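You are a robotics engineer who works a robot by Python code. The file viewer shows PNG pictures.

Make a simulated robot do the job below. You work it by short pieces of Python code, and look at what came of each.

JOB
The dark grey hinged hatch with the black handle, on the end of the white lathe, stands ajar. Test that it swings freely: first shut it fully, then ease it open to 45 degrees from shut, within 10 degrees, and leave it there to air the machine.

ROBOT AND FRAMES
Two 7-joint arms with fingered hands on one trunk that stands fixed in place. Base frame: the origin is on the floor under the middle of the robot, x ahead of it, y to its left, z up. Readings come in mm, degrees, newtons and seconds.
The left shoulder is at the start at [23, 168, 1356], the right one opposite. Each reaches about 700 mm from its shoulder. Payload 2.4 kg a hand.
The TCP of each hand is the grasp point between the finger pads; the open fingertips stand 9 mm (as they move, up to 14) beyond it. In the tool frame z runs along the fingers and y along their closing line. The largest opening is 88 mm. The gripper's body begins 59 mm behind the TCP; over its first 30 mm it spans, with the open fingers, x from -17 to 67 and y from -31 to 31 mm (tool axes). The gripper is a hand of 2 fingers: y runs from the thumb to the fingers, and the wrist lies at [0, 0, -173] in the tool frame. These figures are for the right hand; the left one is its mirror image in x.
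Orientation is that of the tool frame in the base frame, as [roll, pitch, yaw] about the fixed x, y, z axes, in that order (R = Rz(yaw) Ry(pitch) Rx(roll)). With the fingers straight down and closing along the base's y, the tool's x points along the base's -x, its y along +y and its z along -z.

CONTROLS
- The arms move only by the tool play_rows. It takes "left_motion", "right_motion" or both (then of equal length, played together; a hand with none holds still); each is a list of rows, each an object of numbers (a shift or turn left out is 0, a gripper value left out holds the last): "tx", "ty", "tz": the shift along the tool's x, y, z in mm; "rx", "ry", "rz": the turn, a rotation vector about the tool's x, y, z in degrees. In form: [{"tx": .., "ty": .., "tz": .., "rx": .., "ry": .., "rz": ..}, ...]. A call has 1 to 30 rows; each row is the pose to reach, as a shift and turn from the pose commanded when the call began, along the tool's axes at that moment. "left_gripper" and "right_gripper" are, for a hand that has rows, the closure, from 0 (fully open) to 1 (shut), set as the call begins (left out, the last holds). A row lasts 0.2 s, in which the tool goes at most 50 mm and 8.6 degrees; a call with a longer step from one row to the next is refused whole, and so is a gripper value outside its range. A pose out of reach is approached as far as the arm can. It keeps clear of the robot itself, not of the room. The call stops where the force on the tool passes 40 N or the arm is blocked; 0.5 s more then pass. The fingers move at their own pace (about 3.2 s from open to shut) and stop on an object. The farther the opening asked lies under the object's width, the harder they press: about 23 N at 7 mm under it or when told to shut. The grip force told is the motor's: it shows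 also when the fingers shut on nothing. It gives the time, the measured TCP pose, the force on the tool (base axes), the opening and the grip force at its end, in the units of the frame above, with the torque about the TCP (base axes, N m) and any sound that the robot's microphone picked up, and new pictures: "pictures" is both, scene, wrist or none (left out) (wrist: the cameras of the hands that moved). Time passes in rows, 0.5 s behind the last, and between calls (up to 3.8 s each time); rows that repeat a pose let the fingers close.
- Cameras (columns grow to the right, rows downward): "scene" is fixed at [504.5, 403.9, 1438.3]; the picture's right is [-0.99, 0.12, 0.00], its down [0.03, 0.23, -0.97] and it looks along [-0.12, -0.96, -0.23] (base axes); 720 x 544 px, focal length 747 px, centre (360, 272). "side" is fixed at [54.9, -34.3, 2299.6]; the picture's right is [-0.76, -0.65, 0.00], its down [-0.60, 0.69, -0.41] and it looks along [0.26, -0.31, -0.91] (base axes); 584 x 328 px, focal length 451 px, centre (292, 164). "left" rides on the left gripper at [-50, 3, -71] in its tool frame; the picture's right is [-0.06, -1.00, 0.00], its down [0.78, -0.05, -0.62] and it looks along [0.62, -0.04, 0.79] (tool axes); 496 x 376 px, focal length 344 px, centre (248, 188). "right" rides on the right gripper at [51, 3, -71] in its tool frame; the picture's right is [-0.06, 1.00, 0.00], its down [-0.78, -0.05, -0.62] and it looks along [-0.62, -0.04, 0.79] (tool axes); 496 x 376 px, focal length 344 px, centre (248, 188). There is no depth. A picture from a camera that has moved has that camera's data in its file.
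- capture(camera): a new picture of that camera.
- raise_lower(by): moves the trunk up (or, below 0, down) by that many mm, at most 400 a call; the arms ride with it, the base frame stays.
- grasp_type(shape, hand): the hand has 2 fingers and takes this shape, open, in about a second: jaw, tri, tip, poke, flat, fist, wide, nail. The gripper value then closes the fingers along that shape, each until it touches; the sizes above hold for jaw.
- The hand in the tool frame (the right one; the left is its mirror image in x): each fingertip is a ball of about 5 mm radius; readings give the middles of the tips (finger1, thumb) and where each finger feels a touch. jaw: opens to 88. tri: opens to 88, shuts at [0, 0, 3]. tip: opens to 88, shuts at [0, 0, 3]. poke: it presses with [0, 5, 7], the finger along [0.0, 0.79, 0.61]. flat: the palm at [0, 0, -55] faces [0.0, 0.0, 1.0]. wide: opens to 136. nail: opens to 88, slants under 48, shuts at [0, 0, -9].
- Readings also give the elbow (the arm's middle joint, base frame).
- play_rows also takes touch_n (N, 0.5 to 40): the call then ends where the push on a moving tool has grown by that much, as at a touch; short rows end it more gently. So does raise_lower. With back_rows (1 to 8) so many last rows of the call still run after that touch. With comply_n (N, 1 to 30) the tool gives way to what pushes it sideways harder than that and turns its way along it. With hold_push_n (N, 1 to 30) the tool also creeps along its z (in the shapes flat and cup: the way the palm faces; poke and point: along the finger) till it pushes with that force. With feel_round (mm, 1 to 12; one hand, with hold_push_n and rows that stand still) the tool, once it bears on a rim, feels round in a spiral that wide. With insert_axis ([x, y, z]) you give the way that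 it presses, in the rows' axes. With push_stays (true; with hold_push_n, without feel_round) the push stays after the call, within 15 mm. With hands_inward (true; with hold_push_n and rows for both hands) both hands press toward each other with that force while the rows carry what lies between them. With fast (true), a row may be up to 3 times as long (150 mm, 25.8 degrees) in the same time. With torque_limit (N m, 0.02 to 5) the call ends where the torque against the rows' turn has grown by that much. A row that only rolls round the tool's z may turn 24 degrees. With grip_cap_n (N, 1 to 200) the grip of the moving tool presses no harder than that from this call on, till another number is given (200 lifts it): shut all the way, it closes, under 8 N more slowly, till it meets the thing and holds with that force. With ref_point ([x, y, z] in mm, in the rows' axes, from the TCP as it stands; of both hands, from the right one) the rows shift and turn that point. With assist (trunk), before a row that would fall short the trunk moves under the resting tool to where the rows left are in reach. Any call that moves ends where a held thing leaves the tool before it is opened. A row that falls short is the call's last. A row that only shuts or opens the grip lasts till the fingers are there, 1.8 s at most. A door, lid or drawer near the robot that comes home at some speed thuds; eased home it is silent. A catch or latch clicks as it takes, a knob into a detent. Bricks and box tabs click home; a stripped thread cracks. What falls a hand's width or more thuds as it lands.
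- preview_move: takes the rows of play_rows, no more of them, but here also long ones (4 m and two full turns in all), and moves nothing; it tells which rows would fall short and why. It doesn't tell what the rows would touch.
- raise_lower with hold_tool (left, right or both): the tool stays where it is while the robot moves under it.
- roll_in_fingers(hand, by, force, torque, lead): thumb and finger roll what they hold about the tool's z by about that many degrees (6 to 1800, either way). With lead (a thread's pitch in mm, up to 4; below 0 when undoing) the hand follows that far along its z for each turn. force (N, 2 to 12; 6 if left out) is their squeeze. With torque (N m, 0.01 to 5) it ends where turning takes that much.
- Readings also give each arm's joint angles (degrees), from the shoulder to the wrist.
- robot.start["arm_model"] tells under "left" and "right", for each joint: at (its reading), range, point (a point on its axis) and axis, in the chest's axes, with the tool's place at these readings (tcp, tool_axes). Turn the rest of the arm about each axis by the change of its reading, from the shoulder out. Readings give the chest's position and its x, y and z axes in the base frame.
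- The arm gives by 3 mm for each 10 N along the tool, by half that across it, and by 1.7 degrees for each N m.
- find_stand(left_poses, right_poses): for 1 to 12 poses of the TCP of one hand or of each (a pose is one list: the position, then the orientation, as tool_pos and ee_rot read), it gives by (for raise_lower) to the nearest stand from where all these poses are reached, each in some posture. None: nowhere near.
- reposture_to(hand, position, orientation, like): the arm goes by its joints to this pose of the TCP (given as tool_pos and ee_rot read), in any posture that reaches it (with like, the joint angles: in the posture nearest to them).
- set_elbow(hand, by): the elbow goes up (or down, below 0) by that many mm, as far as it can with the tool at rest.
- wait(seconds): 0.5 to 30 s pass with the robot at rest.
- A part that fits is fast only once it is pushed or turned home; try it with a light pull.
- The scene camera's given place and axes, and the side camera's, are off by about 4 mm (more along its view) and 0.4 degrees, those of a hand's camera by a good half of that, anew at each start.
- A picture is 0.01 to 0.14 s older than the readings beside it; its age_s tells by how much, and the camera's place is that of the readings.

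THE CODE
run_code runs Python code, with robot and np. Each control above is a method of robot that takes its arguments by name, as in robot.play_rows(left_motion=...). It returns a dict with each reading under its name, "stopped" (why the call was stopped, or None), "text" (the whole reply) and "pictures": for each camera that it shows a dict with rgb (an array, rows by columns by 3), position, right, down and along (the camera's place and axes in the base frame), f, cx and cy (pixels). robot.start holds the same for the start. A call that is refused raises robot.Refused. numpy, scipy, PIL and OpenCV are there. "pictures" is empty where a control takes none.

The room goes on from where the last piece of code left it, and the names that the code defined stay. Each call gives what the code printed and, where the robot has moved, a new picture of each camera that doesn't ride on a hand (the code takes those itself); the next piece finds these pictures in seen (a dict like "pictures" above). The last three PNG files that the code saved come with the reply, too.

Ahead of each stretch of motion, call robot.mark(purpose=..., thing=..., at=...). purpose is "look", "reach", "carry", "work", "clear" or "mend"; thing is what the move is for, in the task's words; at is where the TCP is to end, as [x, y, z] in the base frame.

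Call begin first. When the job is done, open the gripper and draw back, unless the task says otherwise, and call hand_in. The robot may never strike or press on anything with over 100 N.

Request:
begin()

```text
The code runs in /workdir/runs/start0.
clock: 0.0
left_tool_pos: [352.1, -70.5, 1262.2]
left_ee_rot: [179.9, -0.1, -179.9]
left_wrist_force: [-0.4, -0.5, -0.6]
left_torque: [0.03, 0.02, -0.02]
left_width: 88.0
left_grasp_force: 0.1
left_shape: jaw
left_fingertips: [[-0.2, 48.2, 3.3], [0.7, -50.6, 3.1]]
left_joint angles: [94.3, 6.5, -77.4, 89.3, -86.6, 103.0, -6.4]
left_elbow: [292.3, 171.8, 1378.1]
right_tool_pos: [240.2, -336.8, 1261.9]
right_ee_rot: [179.9, 0.0, -179.8]
right_wrist_force: [0.6, -0.7, -0.1]
right_torque: [-0.01, -0.04, 0.01]
right_width: 87.9
right_grasp_force: 0.0
right_shape: jaw
right_fingertips: [[0.4, 48.9, 4.4], [-0.4, -48.9, 3.3]]
right_joint angles: [17.2, 127.3, -21.1, 126.9, -60.6, 69.0, 108.8]
right_elbow: [3.4, -385.8, 1513.3]
trunk travel left (down, up): [-585.0, 265.0]
chest position: [7.0, -2.6, 1355.5]
chest axes: [[0.9999, 0.0004, -0.0156], [-0.0004, 1.0, 0.0016], [0.0156, -0.0016, 0.9999]]
at 0 s; pictures: scene, side
```

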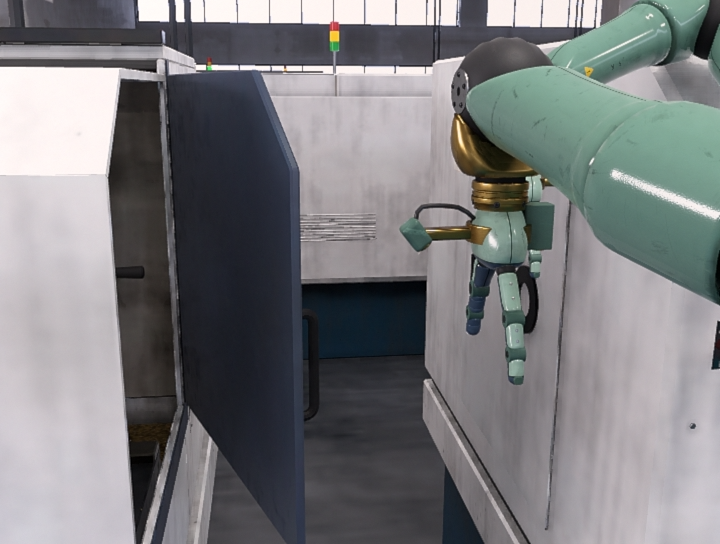

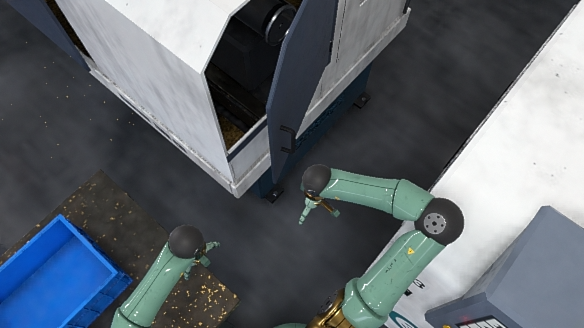

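```python
from PIL import Image
import json
print(robot.start.keys())
for k,v in robot.start['pictures'].items():
    print(k,{a:(b if a!='rgb' else b.shape) for a,b in v.items()})
print(robot.start['arm_model'])
P0=robot.start['pictures']
def save(p,name,s=2,box=None):
    im=Image.fromarray(np.asarray(p['rgb']).astype(np.uint8))
    if box: im=im.crop(box)
    im=im.resize((int(im.width*s),int(im.height*s)),Image.LANCZOS); im.save(name)
save(P0['scene'],'scene.png',2)
save(P0['side'],'side.png',3)
cl=robot.capture(camera='left'); cr=robot.capture(camera='right')
print(cl.keys())
L0=cl['pictures']['left'];R0=cr['pictures']['right']
Image.fromarray(np.hstack([L0['rgb'],R0['rgb']])).resize((1984,752),Image.LANCZOS).save('hands.png')
for v in (L0,R0): print({a:(b if a!='rgb' else b.shape) for a,b in v.items()})
```

```text
dict_keys(['stopped', 'text', 'clock', 'left_tool_pos', 'left_ee_rot', 'left_wrist_force', 'left_torque', 'left_width', 'left_grasp_force', 'left_shape', 'left_fingertips', 'left_joint angles', 'left_elbow', 'right_tool_pos', 'right_ee_rot', 'right_wrist_force', 'right_torque', 'right_width', 'right_grasp_force', 'right_shape', 'right_fingertips', 'right_joint angles', 'right_elbow', 'trunk travel left (down, up)', 'chest position', 'chest axes', 'pictures', 'arm_model'])
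scene {'position': array([ 504.5,  403.9, 1438.3]), 'right': array([-0.9922,  0.1246,  0.    ]), 'down': array([ 0.0293,  0.2331, -0.972 ]), 'along': array([-0.1211, -0.9644, -0.235 ]), 'f': 747.3, 'cx': 360.0, 'cy': 272.0, 'age_s': 0.028, 'rgb': (544, 720, 3)}
right {'position': array([ 188.9, -333.6, 1333.6]), 'right': array([0.0607, 0.9982, 0.003 ]), 'down': array([ 0.7846, -0.0496,  0.618 ]), 'along': array([ 0.617 , -0.0352, -0.7862]), 'f': 344.5, 'cx': 248.0, 'cy': 188.0, 'age_s': 0.036, 'rgb': (376, 496, 3)}
left {'position': array([ 403.9,  -65.9, 1334.6]), 'right': array([ 0.0637, -0.998 , -0.0011]), 'down': array([-0.7836, -0.0507,  0.6191]), 'along': array([-0.6179, -0.0387, -0.7853]), 'f': 344.5, 'cx': 248.0, 'cy': 188.0, 'age_s': 0.031, 'rgb': (376, 496, 3)}
side {'position': array([  54.9,  -34.3, 2299.6]), 'right': array([-0.758 , -0.6522,  0.    ]), 'down': array([-0.5963,  0.693 , -0.4052]), 'along': array([ 0.2643, -0.3071, -0.9142]), 'f': 450.6, 'cx': 292.0, 'cy': 164.0, 'age_s': 0.054, 'rgb': (328, 584, 3)}
{'left': {'at': [94.34, 6.48, -77.35, 89.28, -86.56, 103.04, -6.35], 'range': [[-66.0, 170.0], [-23.0, 147.0], [-147.0, 147.0], [2.0, 144.0], [-164.0, 164.0], [-115.0, 115.0], [-172.0, 172.0]], 'point': [[16.6, 105.9, 0.2], [16.6, 170.0, 0.1], [96.9, 179.2, 6.4], [287.0, 173.9, 27.3], [322.5, 100.1, 47.7], [340.3, -64.2, 86.6], [341.3, -64.3, 31.6]], 'axis': [[0.0, -1.0, 0.0016], [-0.0782, 0.0016, 0.9969], [-0.9906, -0.1129, -0.0775], [0.1009, -0.2192, -0.9705], [-0.1049, 0.9676, -0.2294], [0.9936, 0.1116, 0.0163], [-0.0166, 0.0021, 0.9999]], 'slides': [False, False, False, False, False, False, False], 'tcp': [343.2, -64.5, -86.4], 'tool_axes': [[-0.9999, -0.001, -0.0166], [-0.0009, 1.0, -0.0021], [0.0166, -0.0021, -0.9999]]}, 'right': {'at': [17.19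, 127.34, -21.14, 126.86, -60.61, 68.98, 108.82], 'range': [[-66.0, 170.0], [-23.0, 147.0], [-147.0, 147.0], [2.0, 144.0], [-164.0, 164.0], [-115.0, 115.0], [-172.0, 172.0]], 'point': [[16.6, -101.5, 0.5], [16.6, -165.6, 0.6], [1.9, -230.0, 47.7], [-5.5, -386.3, 157.7], [77.6, -383.3, 143.0], [228.5, -332.2, 84.5], [229.5, -332.3, 29.6]], 'axis': [[0.0, -1.0, 0.0016], [-0.9546, -0.0005, -0.298], [-0.1808, -0.7941, 0.5803], [0.1233, 0.5671, 0.8144], [0.8892, 0.3013, -0.3444], [-0.3235, 0.9462, -0.0074], [0.0169, -0.002, -0.9999]], 'slides': [False, False, False, False, False, False, False], 'tcp': [231.5, -332.5, -88.5], 'tool_axes': [[-0.9999, -0.001, -0.0169], [-0.001, 1.0, -0.0021], [0.0169, -0.002, -0.9999]]}}
dict_keys(['stopped', 'text', 'taken', 'pictures'])
{'position': array([ 403.9,  -65.9, 1334.6]), 'right': array([ 0.0637, -0.998 , -0.0011]), 'down': array([-0.7836, -0.0507,  0.6191]), 'along': array([-0.6179, -0.0387, -0.7853]), 'f': 344.5, 'cx': 248.0, 'cy': 188.0, 'age_s': 0.031, 'rgb': (376, 496, 3)}
{'position': array([ 188.9, -333.6, 1333.6]), 'right': array([0.0607, 0.9982, 0.003 ]), 'down': array([ 0.7846, -0.0496,  0.618 ]), 'along': array([ 0.617 , -0.0352, -0.7862]), 'f': 344.5, 'cx': 248.0, 'cy': 188.0, 'age_s': 0.036, 'rgb': (376, 496, 3)}
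at 0 s; pictures: scene.png, side.png, hands.png
```

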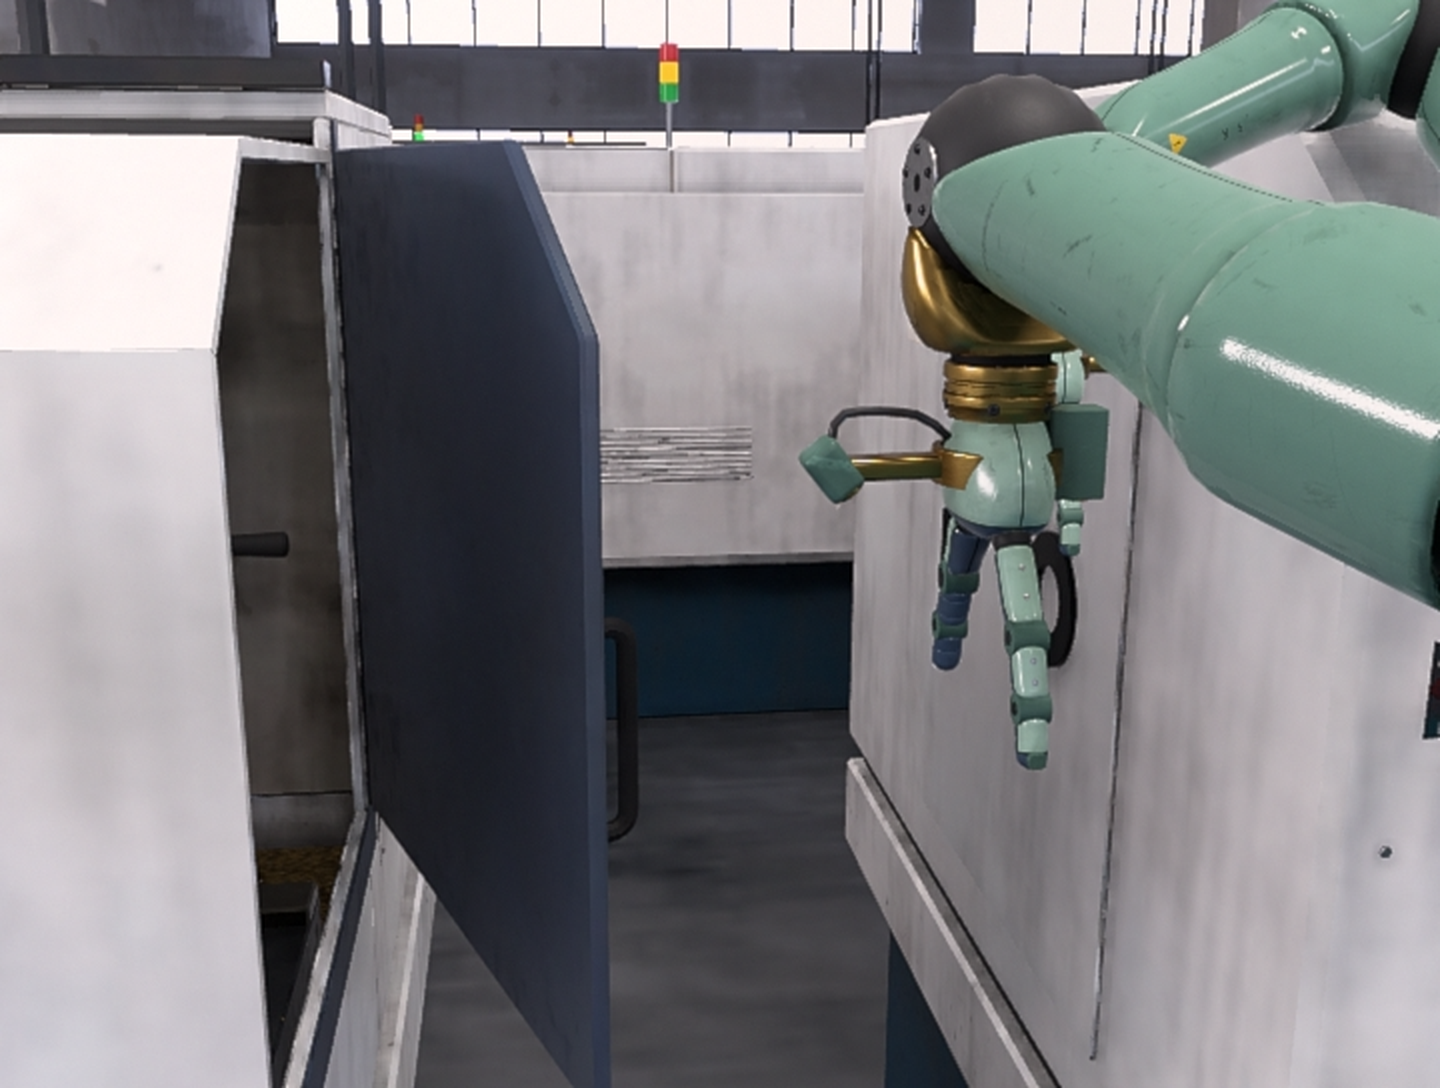

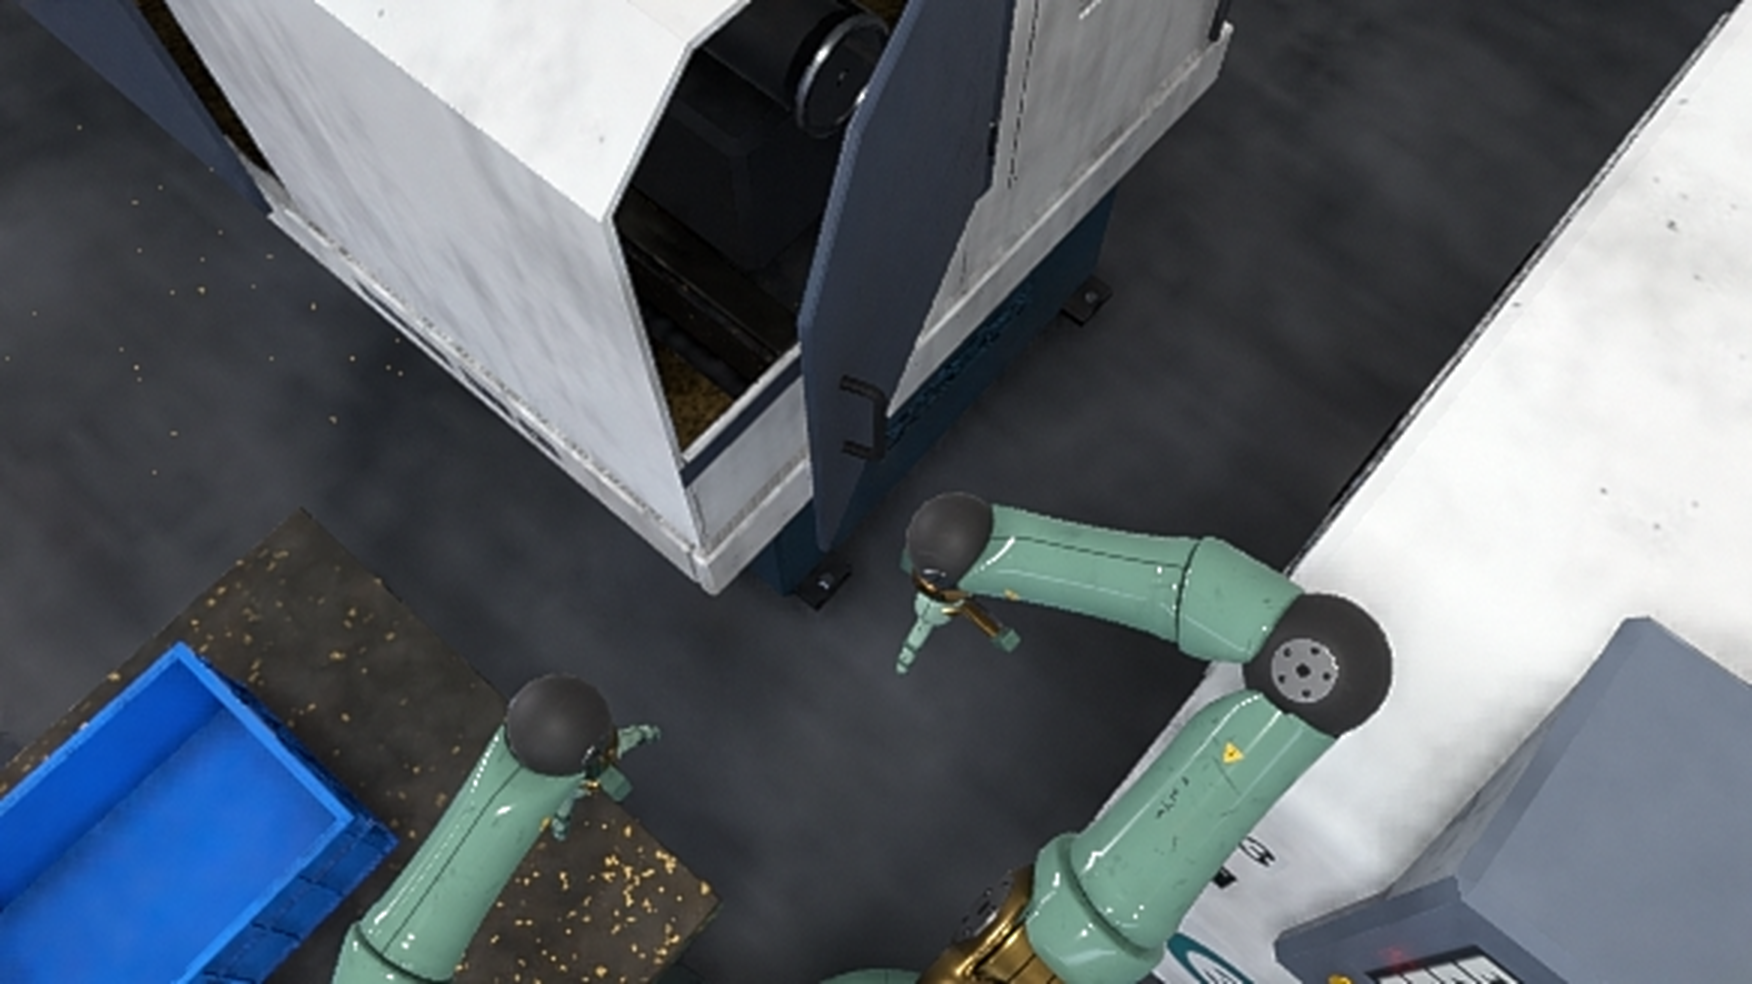

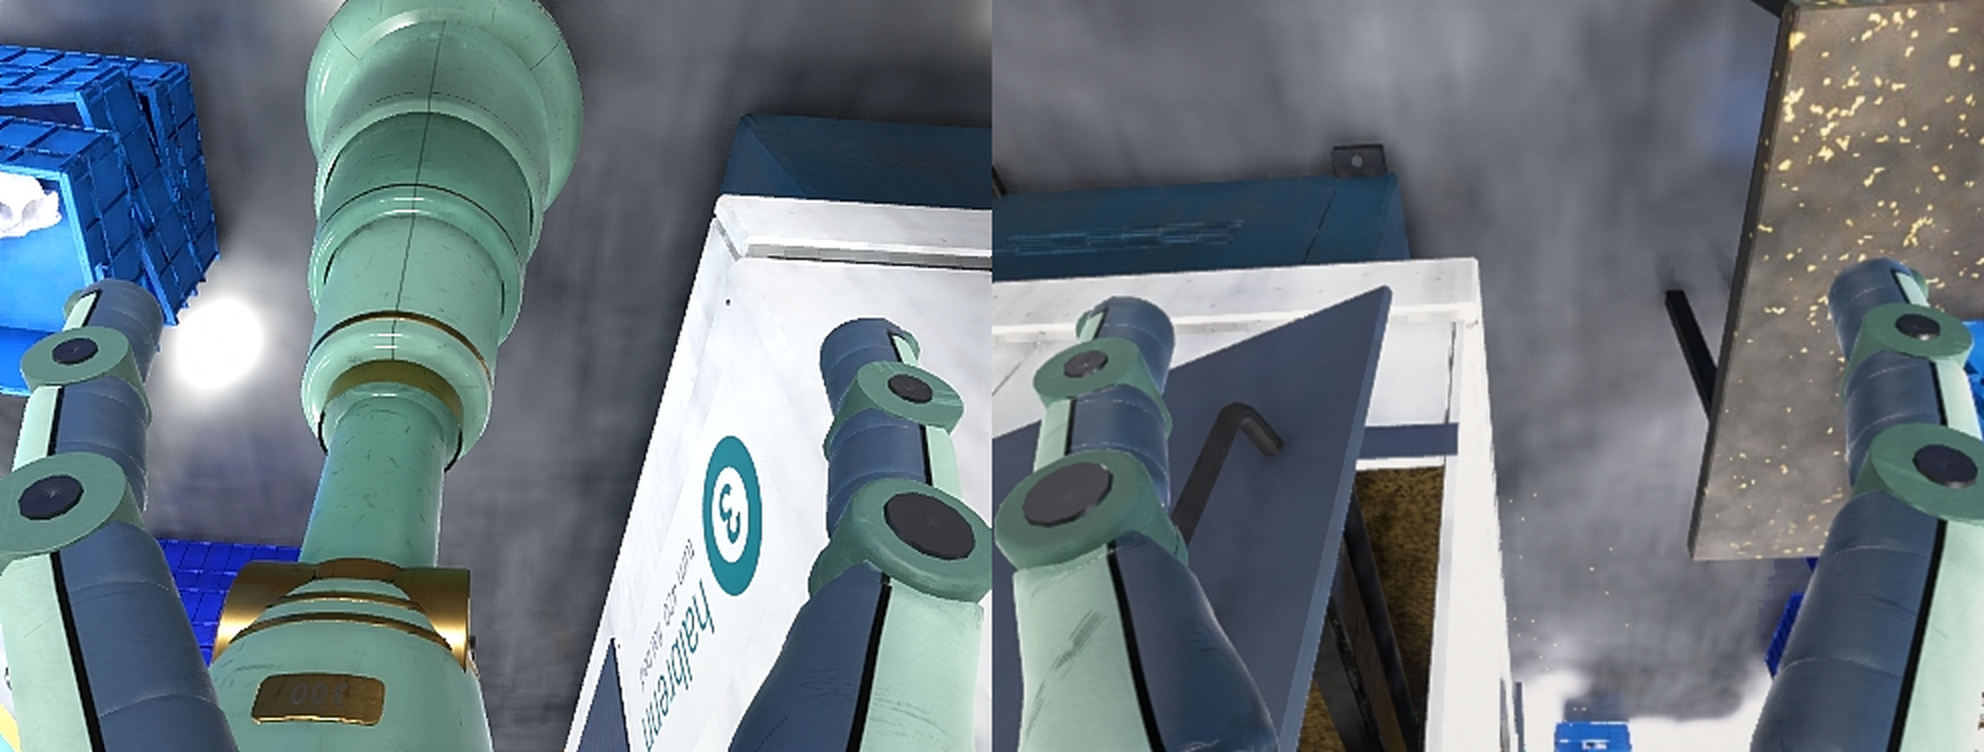

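```python
from PIL import ImageDraw, ImageOps
def crop(p,box,s,gamma=1.0,step=10):
    a=np.asarray(p['rgb']).astype(float)/255
    a=(a**gamma*255).astype(np.uint8)
    im=Image.fromarray(a).crop(box); im=im.resize((im.width*s,im.height*s),Image.BICUBIC)
    d=ImageDraw.Draw(im)
    for x in range((box[0]//step+1)*step,box[2],step):
        d.line([((x-box[0])*s,0),((x-box[0])*s,8)],fill=(255,255,0)); d.text(((x-box[0])*s+2,8),str(x),fill=(255,255,0))
    for y in range((box[1]//step+1)*step,box[3],step):
        d.line([(0,(y-box[1])*s),(8,(y-box[1])*s)],fill=(255,255,0)); d.text((10,(y-box[1])*s-4),str(y),fill=(255,255,0))
    return im
crop(P0['side'],(190,0,370,210),6,0.6).save('a.png')
crop(P0['scene'],(150,280,350,544),5,0.6).save('b.png')
crop(P0['scene'],(90,30,320,200),6,0.6).save('c.png')
```

```text
at 0 s; pictures: a.png, b.png, c.png
```

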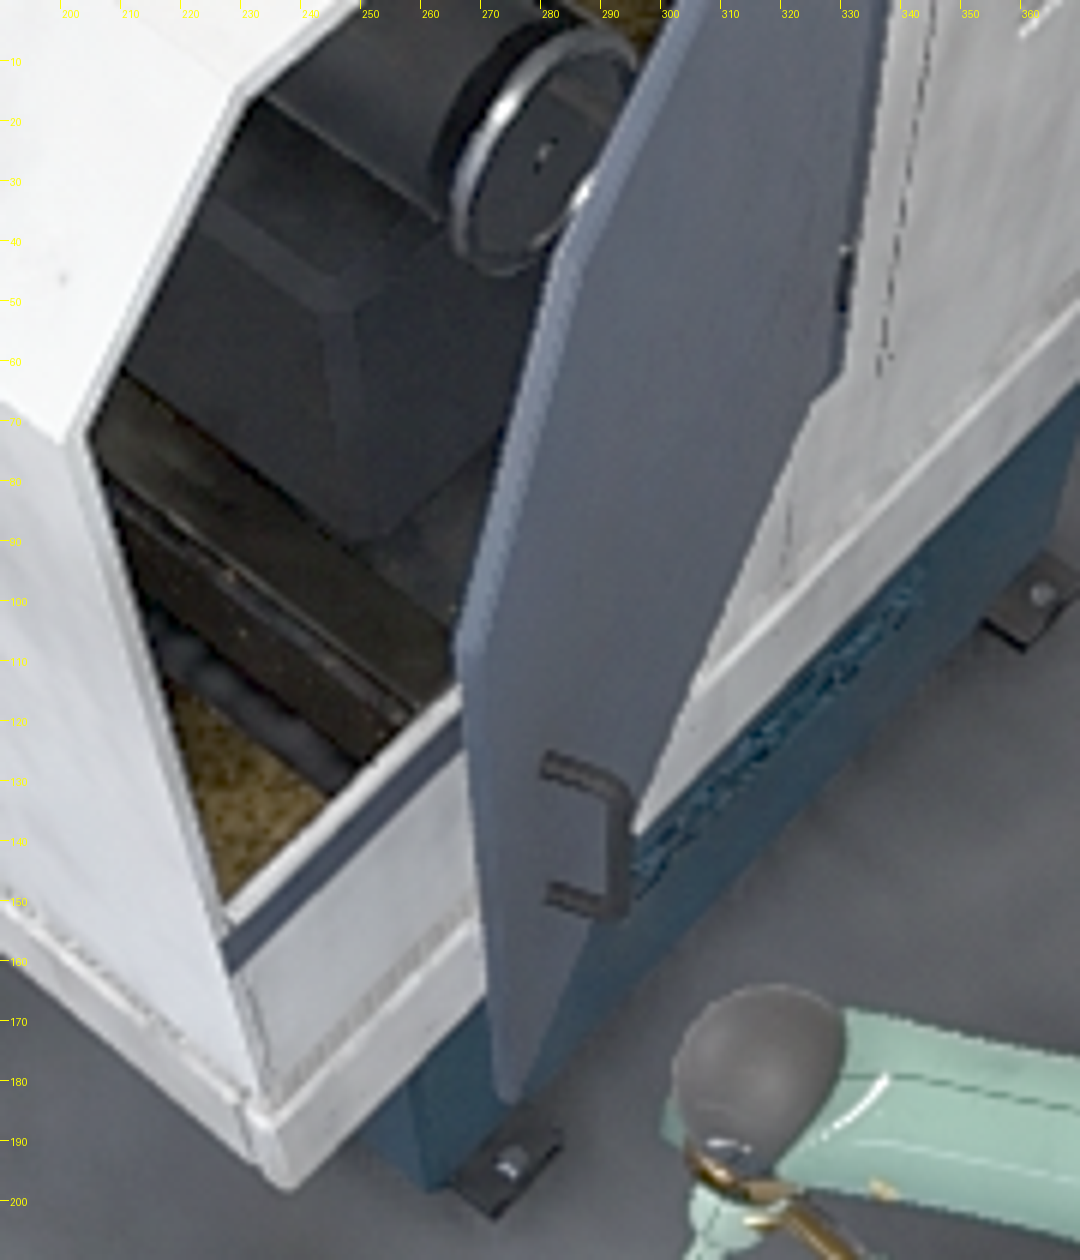

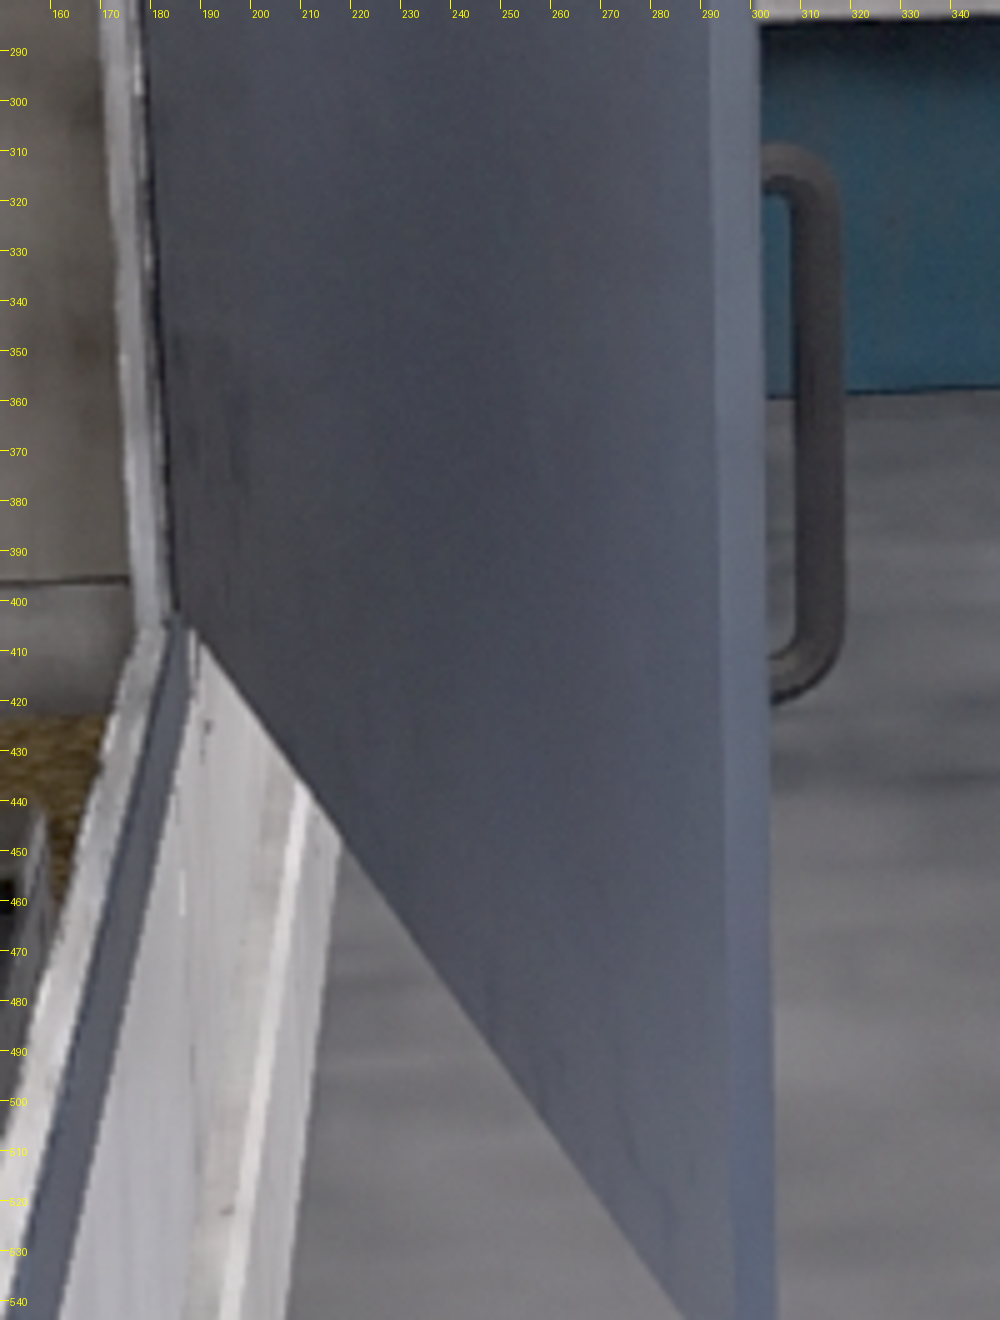

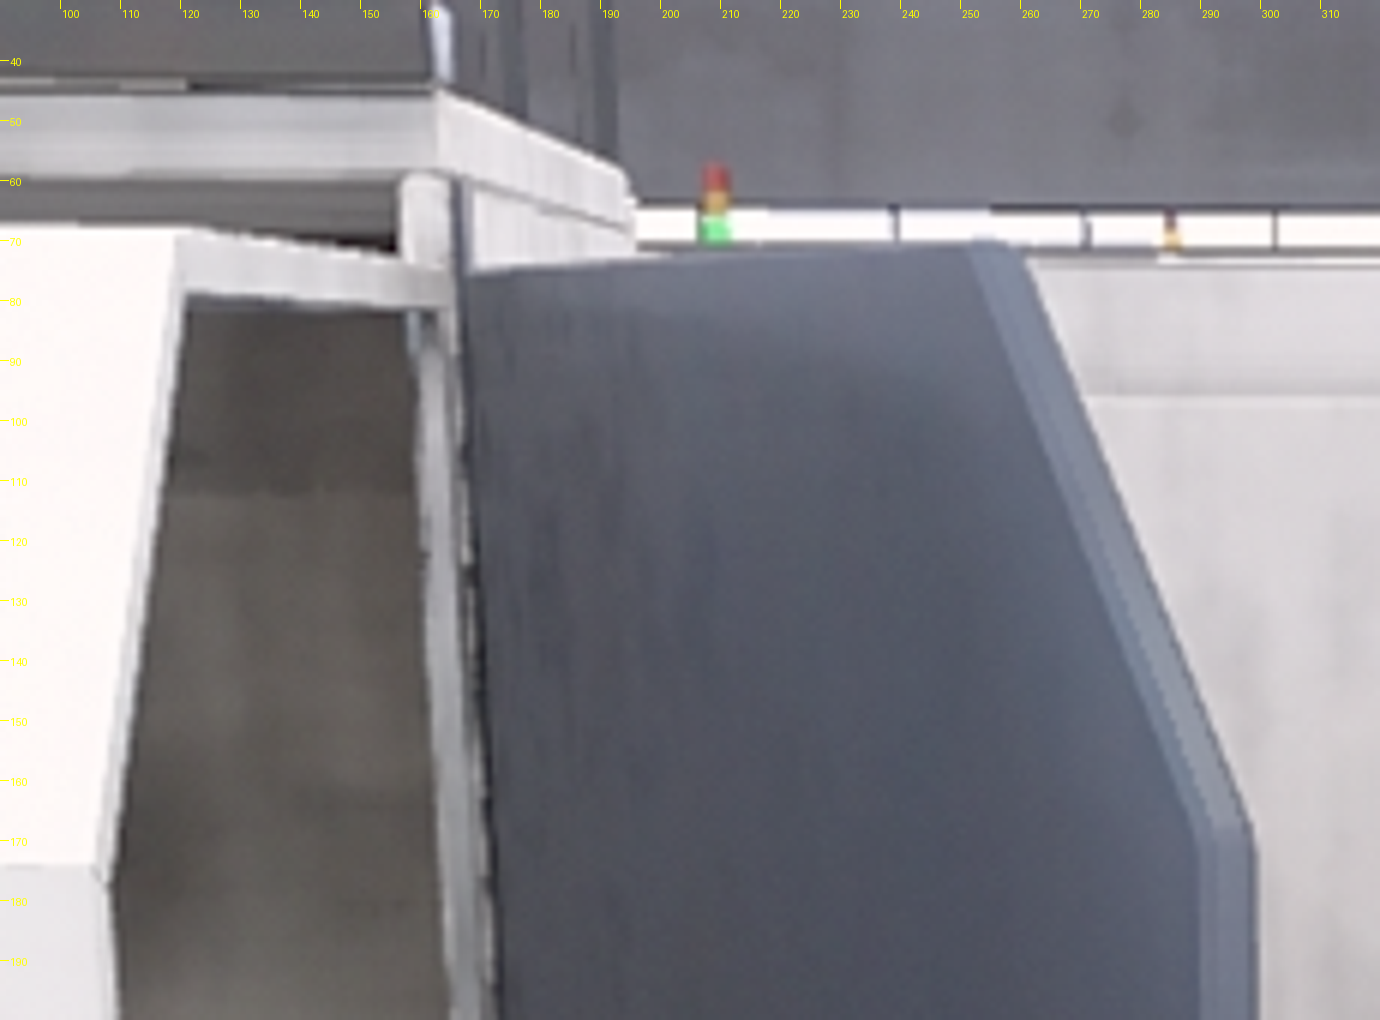

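```python
def ray(p,u,v):
    d=np.array(p['along'])+np.array(p['right'])*(u-p['cx'])/p['f']+np.array(p['down'])*(v-p['cy'])/p['f']
    return np.array(p['position'],float),d/np.linalg.norm(d)
def proj(p,X):
    d=np.array(X,float)-p['position']; z=d@p['along']
    return np.array([p['cx']+p['f']*(d@p['right'])/z,p['cy']+p['f']*(d@p['down'])/z])
def tri(*obs):
    A=np.zeros((3,3));b=np.zeros(3)
    for p,u,v in obs:
        o,d=ray(p,u,v);M=np.eye(3)-np.outer(d,d);A+=M;b+=M@o
    X=np.linalg.solve(A,b)
    return X.round(1),[ (proj(p,X)-[u,v]).round(1) for p,u,v in obs]
def onz(p,u,v,z):
    o,d=ray(p,u,v);return (o+d*(z-o[2])/d[2]).round(1)
S=P0['scene'];D=P0['side']
print('door top corner outer',tri((S,260,71),(D,286.5,43)))
print('door knee outer',tri((S,299,168),(D,270,109)))
print('door knee inner',tri((S,290,168),(D,266,107)))
print('lathe top corner',tri((S,120,68.5),(D,229.5,15.5)))
print('lathe knee',tri((S,107,175),(D,203,73)))
print('hinge bottom',tri((S,185,402),(D,326,66)))
print('handle top',tri((S,312,315),(D,293,132)))
print('handle bottom',tri((S,313,413),(D,293,151)))
print('handle bottom',tri((S,313,413),(D,293,151),(R0,(1236-992)/2,412/2)))
print('door bottom corner',tri((D,275,183.5),(R0,(1386-992)/2,287/2)))
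print('skirt corner',tri((D,238,198.5),(R0,(1477-992)/2,258/2)))
print('bolt',tri((D,275.3,194),(R0,(1356-992)/2,160/2)))
crop(R0,(60,110,280,376),5,0.7).save('a.png')
```

```text
door top corner outer (array([ 507.1, -539.3, 1461.8]), [array([0.7, 0.4]), array([-0.3, -0.3])])
door knee outer (array([ 466., -428., 1355.]), [array([1.8, 0.9]), array([-0.6, -0.7])])
door knee inner (array([ 476.4, -425.5, 1355.5]), [array([1.5, 0.7]), array([-0.5, -0.6])])
lathe top corner (array([ 664.9, -511.9, 1462.4]), [array([2. , 1.2]), array([-0.9, -0.7])])
lathe knee (array([ 665.3, -396.3, 1353.2]), [array([2.1, 1.1]), array([-0.7, -0.6])])
hinge bottom (array([ 652.3, -914.6,  872.9]), [array([7.4, 2.9]), array([-2.5, -3. ])])
handle top (array([ 449.3, -494. , 1164.5]), [array([2.4, 1.1]), array([-0.7, -0.9])])
handle bottom (array([ 450.7, -496.9, 1031.2]), [array([1.7, 0.8]), array([-0.5, -0.6])])
handle bottom (array([ 449.9, -498.1, 1028.5]), [array([2.3, 2.3]), array([-0. , -0.4]), array([-0.4,  2.6])])
door bottom corner (array([ 471.6, -430. ,  848.5]), [array([ 0.3, -0.6]), array([ 1.4, -0.6])])
skirt corner (array([ 653. , -374.4,  473.5]), [array([-0. , -0.1]), array([ 0.1, -0.1])])
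bolt (array([ 669.3, -612.5,   17.7]), [array([ 0.2, -0.7]), array([ 0.9, -0.5])])
at 0 s; pictures: a.png
```

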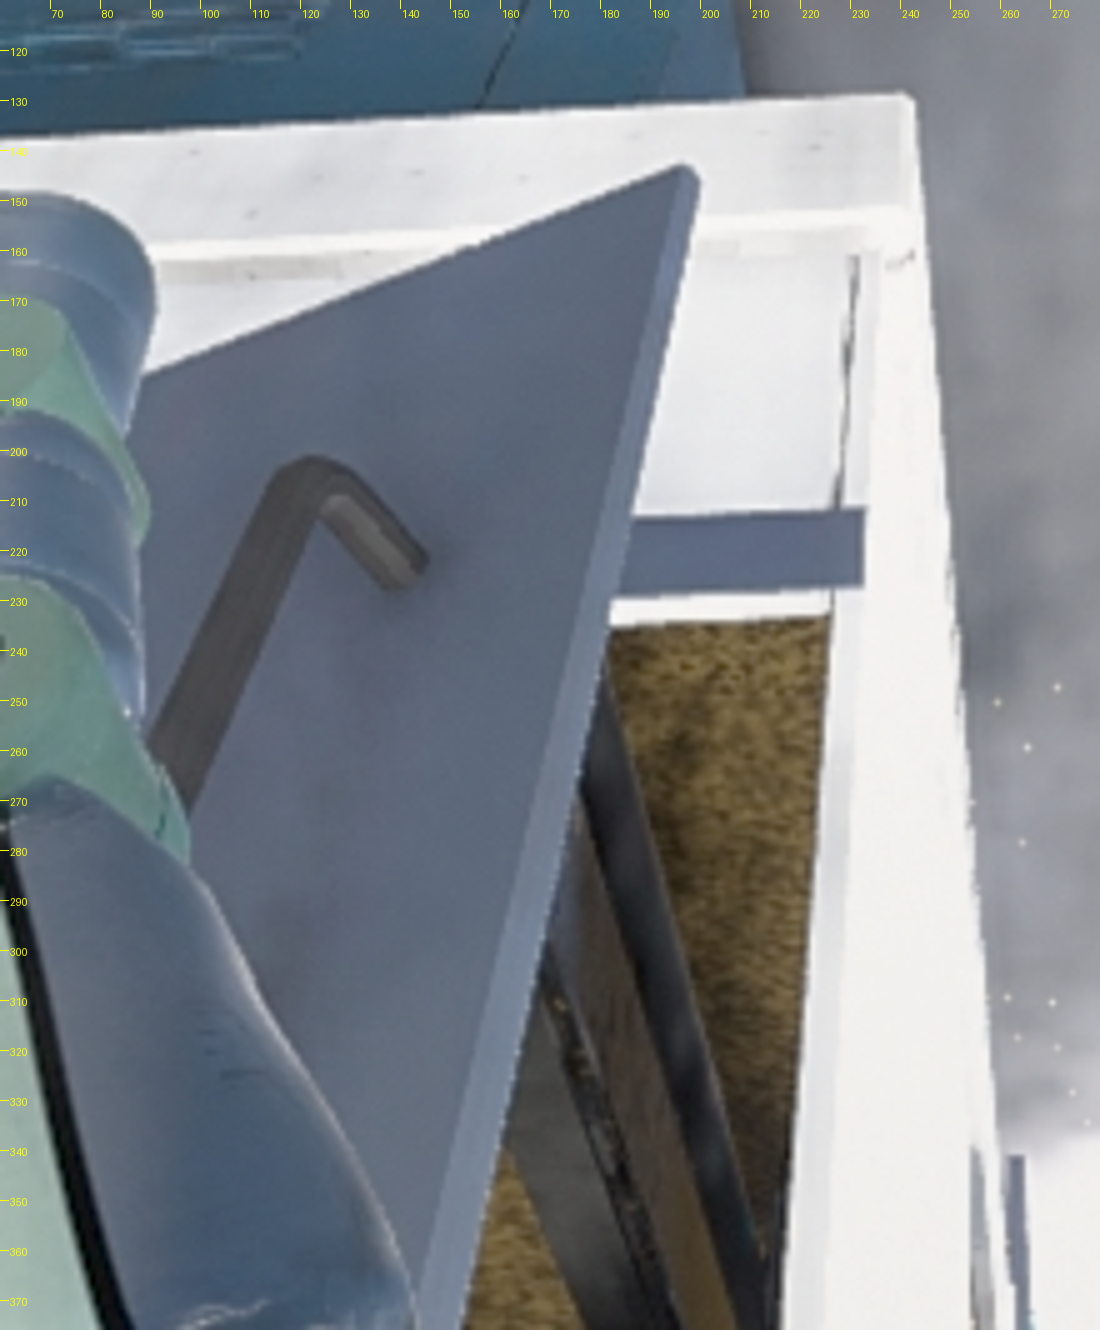

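```python
for z in (845,850,855):
    print(z,'hinge bottom scene',onz(S,185,402,z),'side',onz(D,325.5,66.5,z),onz(D,330,62.5,z))
    print('  door bottom edge scene',onz(S,218,447,z),onz(S,287,543,z),' side',onz(D,306,115,z),onz(D,295.5,138,z),onz(D,277,183,z),' R',onz(R0,88,185,z),onz(R0,195,142.7,z))
    print('  strip bottom side',onz(D,228.5,162,z),onz(D,267,125,z),'R',onz(R0,233,211.3,z),onz(R0,187,213,z),'scene',onz(S,161.5,543,z),onz(S,188,412,z))
print('strip corner bottom',tri((D,228.5,162),(R0,233,211.3)))
print('strip corner top',tri((D,227,157),(R0,233,227)))
print('handle foot bottom',tri((D,281.3,148.8),(R0,141.5,224.5)))
print('skirt', onz(D,238,198.5,473.5),onz(D,370,63.5,473.5),onz(D,1218/3,78/3,473.5),onz(R0,242,129,473.5),onz(R0,60,137.5,473.5))
# vertical lines -> bearings
for name,p,pts in [('hinge scene',S,[(168,77),(173,199),(180,285),(185,402)]),('knuckle side',D,[(330.8,41.5),(330.3,52)]),('handle scene',S,[(313.2,325),(314,400)]),('handle side',D,[(293.3,135),(293.3,148)]),('handle R',R0,[(117,210),(94.5,263)])]:
    for u,v in pts:
        o,d=ray(p,u,v);print(name,o[:2],np.degrees(np.arctan2(d[1],d[0])).round(2))
def inter(p1,uv1,p2,uv2):
    o1,d1=ray(p1,*uv1);o2,d2=ray(p2,*uv2)
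    t=np.linalg.solve(np.array([d1[:2],-d2[:2]]).T,(o2-o1)[:2]);return (o1+t[0]*d1).round(1),(o2+t[1]*d2).round(1)
print(inter(S,(182,330),D,(330.8,41.5)))
print(inter(S,(313.6,360),D,(293.3,141)),inter(S,(313.6,360),R0,(106,236)))
crop(D,(300,0,370,80),14,0.6).save('a.png')
```

```text
845 hinge bottom scene [ 675.3 -995.4  845. ] side [ 647.9 -924.   845. ] [ 646.5 -950.3  845. ]
  door bottom edge scene [ 599.8 -793.3  845. ] [ 490.8 -497.   845. ]  side [ 565.8 -707.5  845. ] [ 533.  -609.3  845. ] [ 467.9 -434.4  845. ]  R [ 547.5 -640.7  845. ] [ 472.9 -436.2  845. ]
  strip bottom side [ 650.8 -382.3  845. ] [ 647.2 -581.8  845. ] R [ 626.9 -387.4  845. ] [ 625.7 -475.6  845. ] scene [ 659.1 -518.1  845. ] [ 664.9 -946.6  845. ]
850 hinge bottom scene [ 673.9 -983.6  850. ] side [ 645.9 -920.9  850. ] [ 644.5 -947.1  850. ]
  door bottom edge scene [ 599.  -783.2  850. ] [ 490.9 -489.4  850. ]  side [ 564.  -705.2  850. ] [ 531.4 -607.3  850. ] [ 466.4 -433.   850. ]  R [ 543.8 -637.5  850. ] [ 470.  -435.1  850. ]
  strip bottom side [ 648.7 -381.1  850. ] [ 645.2 -579.9  850. ] R [ 622.4 -386.9  850. ] [ 621.2 -474.1  850. ] scene [ 657.8 -510.3  850. ] [ 663.5 -935.2  850. ]
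855 hinge bottom scene [ 672.4 -971.8  855. ] side [ 643.9 -917.9  855. ] [ 642.4 -944.   855. ]
  door bottom edge scene [ 598.2 -773.1  855. ] [ 491.  -481.8  855. ]  side [ 562.2 -702.9  855. ] [ 529.8 -605.4  855. ] [ 465.  -431.7  855. ]  R [ 540.2 -634.4  855. ] [ 467.1 -434.1  855. ]
  strip bottom side [ 646.7 -379.9  855. ] [ 643.1 -578.   855. ] R [ 617.9 -386.3  855. ] [ 616.7 -472.7  855. ] scene [ 656.5 -502.6  855. ] [ 662.2 -923.8  855. ]
strip corner bottom (array([ 670.3, -393.2,  796.9]), [array([-0.1,  0.1]), array([-0.2,  0.1])])
strip corner top (array([ 667.5, -391.7,  846.5]), [array([-0.1,  0.2]), array([-0.4,  0.2])])
handle foot bottom (array([ 484.1, -483.2, 1020.8]), [array([ 0.4, -0.3]), array([ 1.3, -0.1])])
skirt [ 652.8 -374.1  473.5] [  644.7 -1307.9   473.5] [  644.6 -1616.    473.5] [ 653.2 -376.1  473.5] [ 648.  -894.3  473.5]
hinge scene [504.5 403.9] -83.19
hinge scene [504.5 403.9] -83.04
hinge scene [504.5 403.9] -83.18
hinge scene [504.5 403.9] -83.04
knuckle side [ 54.9 -34.3] -56.79
knuckle side [ 54.9 -34.3] -56.94
handle scene [504.5 403.9] -93.41
handle scene [504.5 403.9] -93.38
handle side [ 54.9 -34.3] -49.64
handle side [ 54.9 -34.3] -49.66
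handle R [ 188.9 -333.6] -32.98
handle R [ 188.9 -333.6] -32.83
(array([ 670.5, -974.6,  999.8]), array([ 670.5, -974.6,  929.1]))
(array([ 450.9, -500.4, 1103.8]), array([ 450.9, -500.4, 1090.3])) (array([ 450.7, -502.9, 1102.8]), array([ 450.7, -502.9, 1071.8]))
at 0 s; pictures: a.png
```

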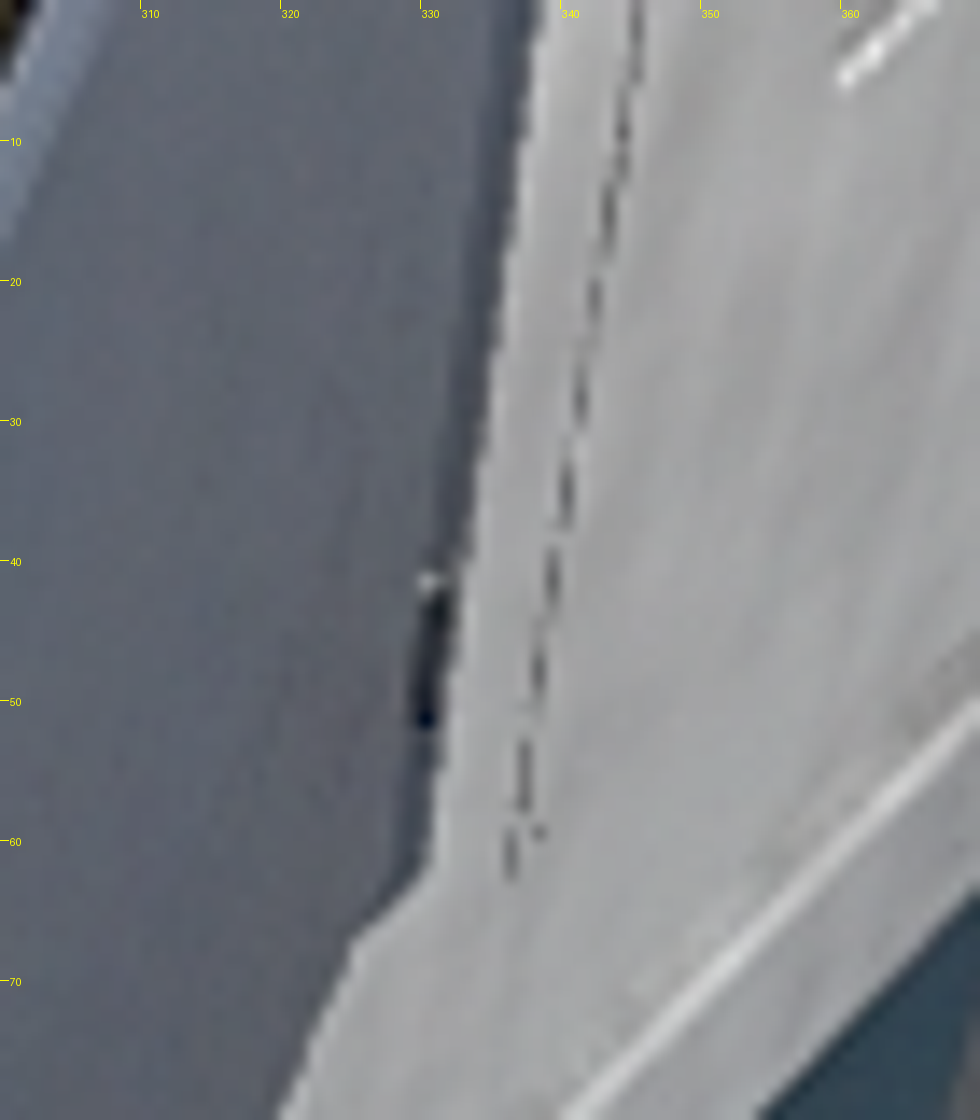

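```python
crop(D,(340,100,584,328),5,1.3).save('a.png')
crop(S,(400,0,720,544),3,1.3,20).save('b.png')
crop(L0,(260,40,496,376),4,2.0,20).save('c.png')
```

```text
at 0 s; pictures: a.png, b.png, c.png
```

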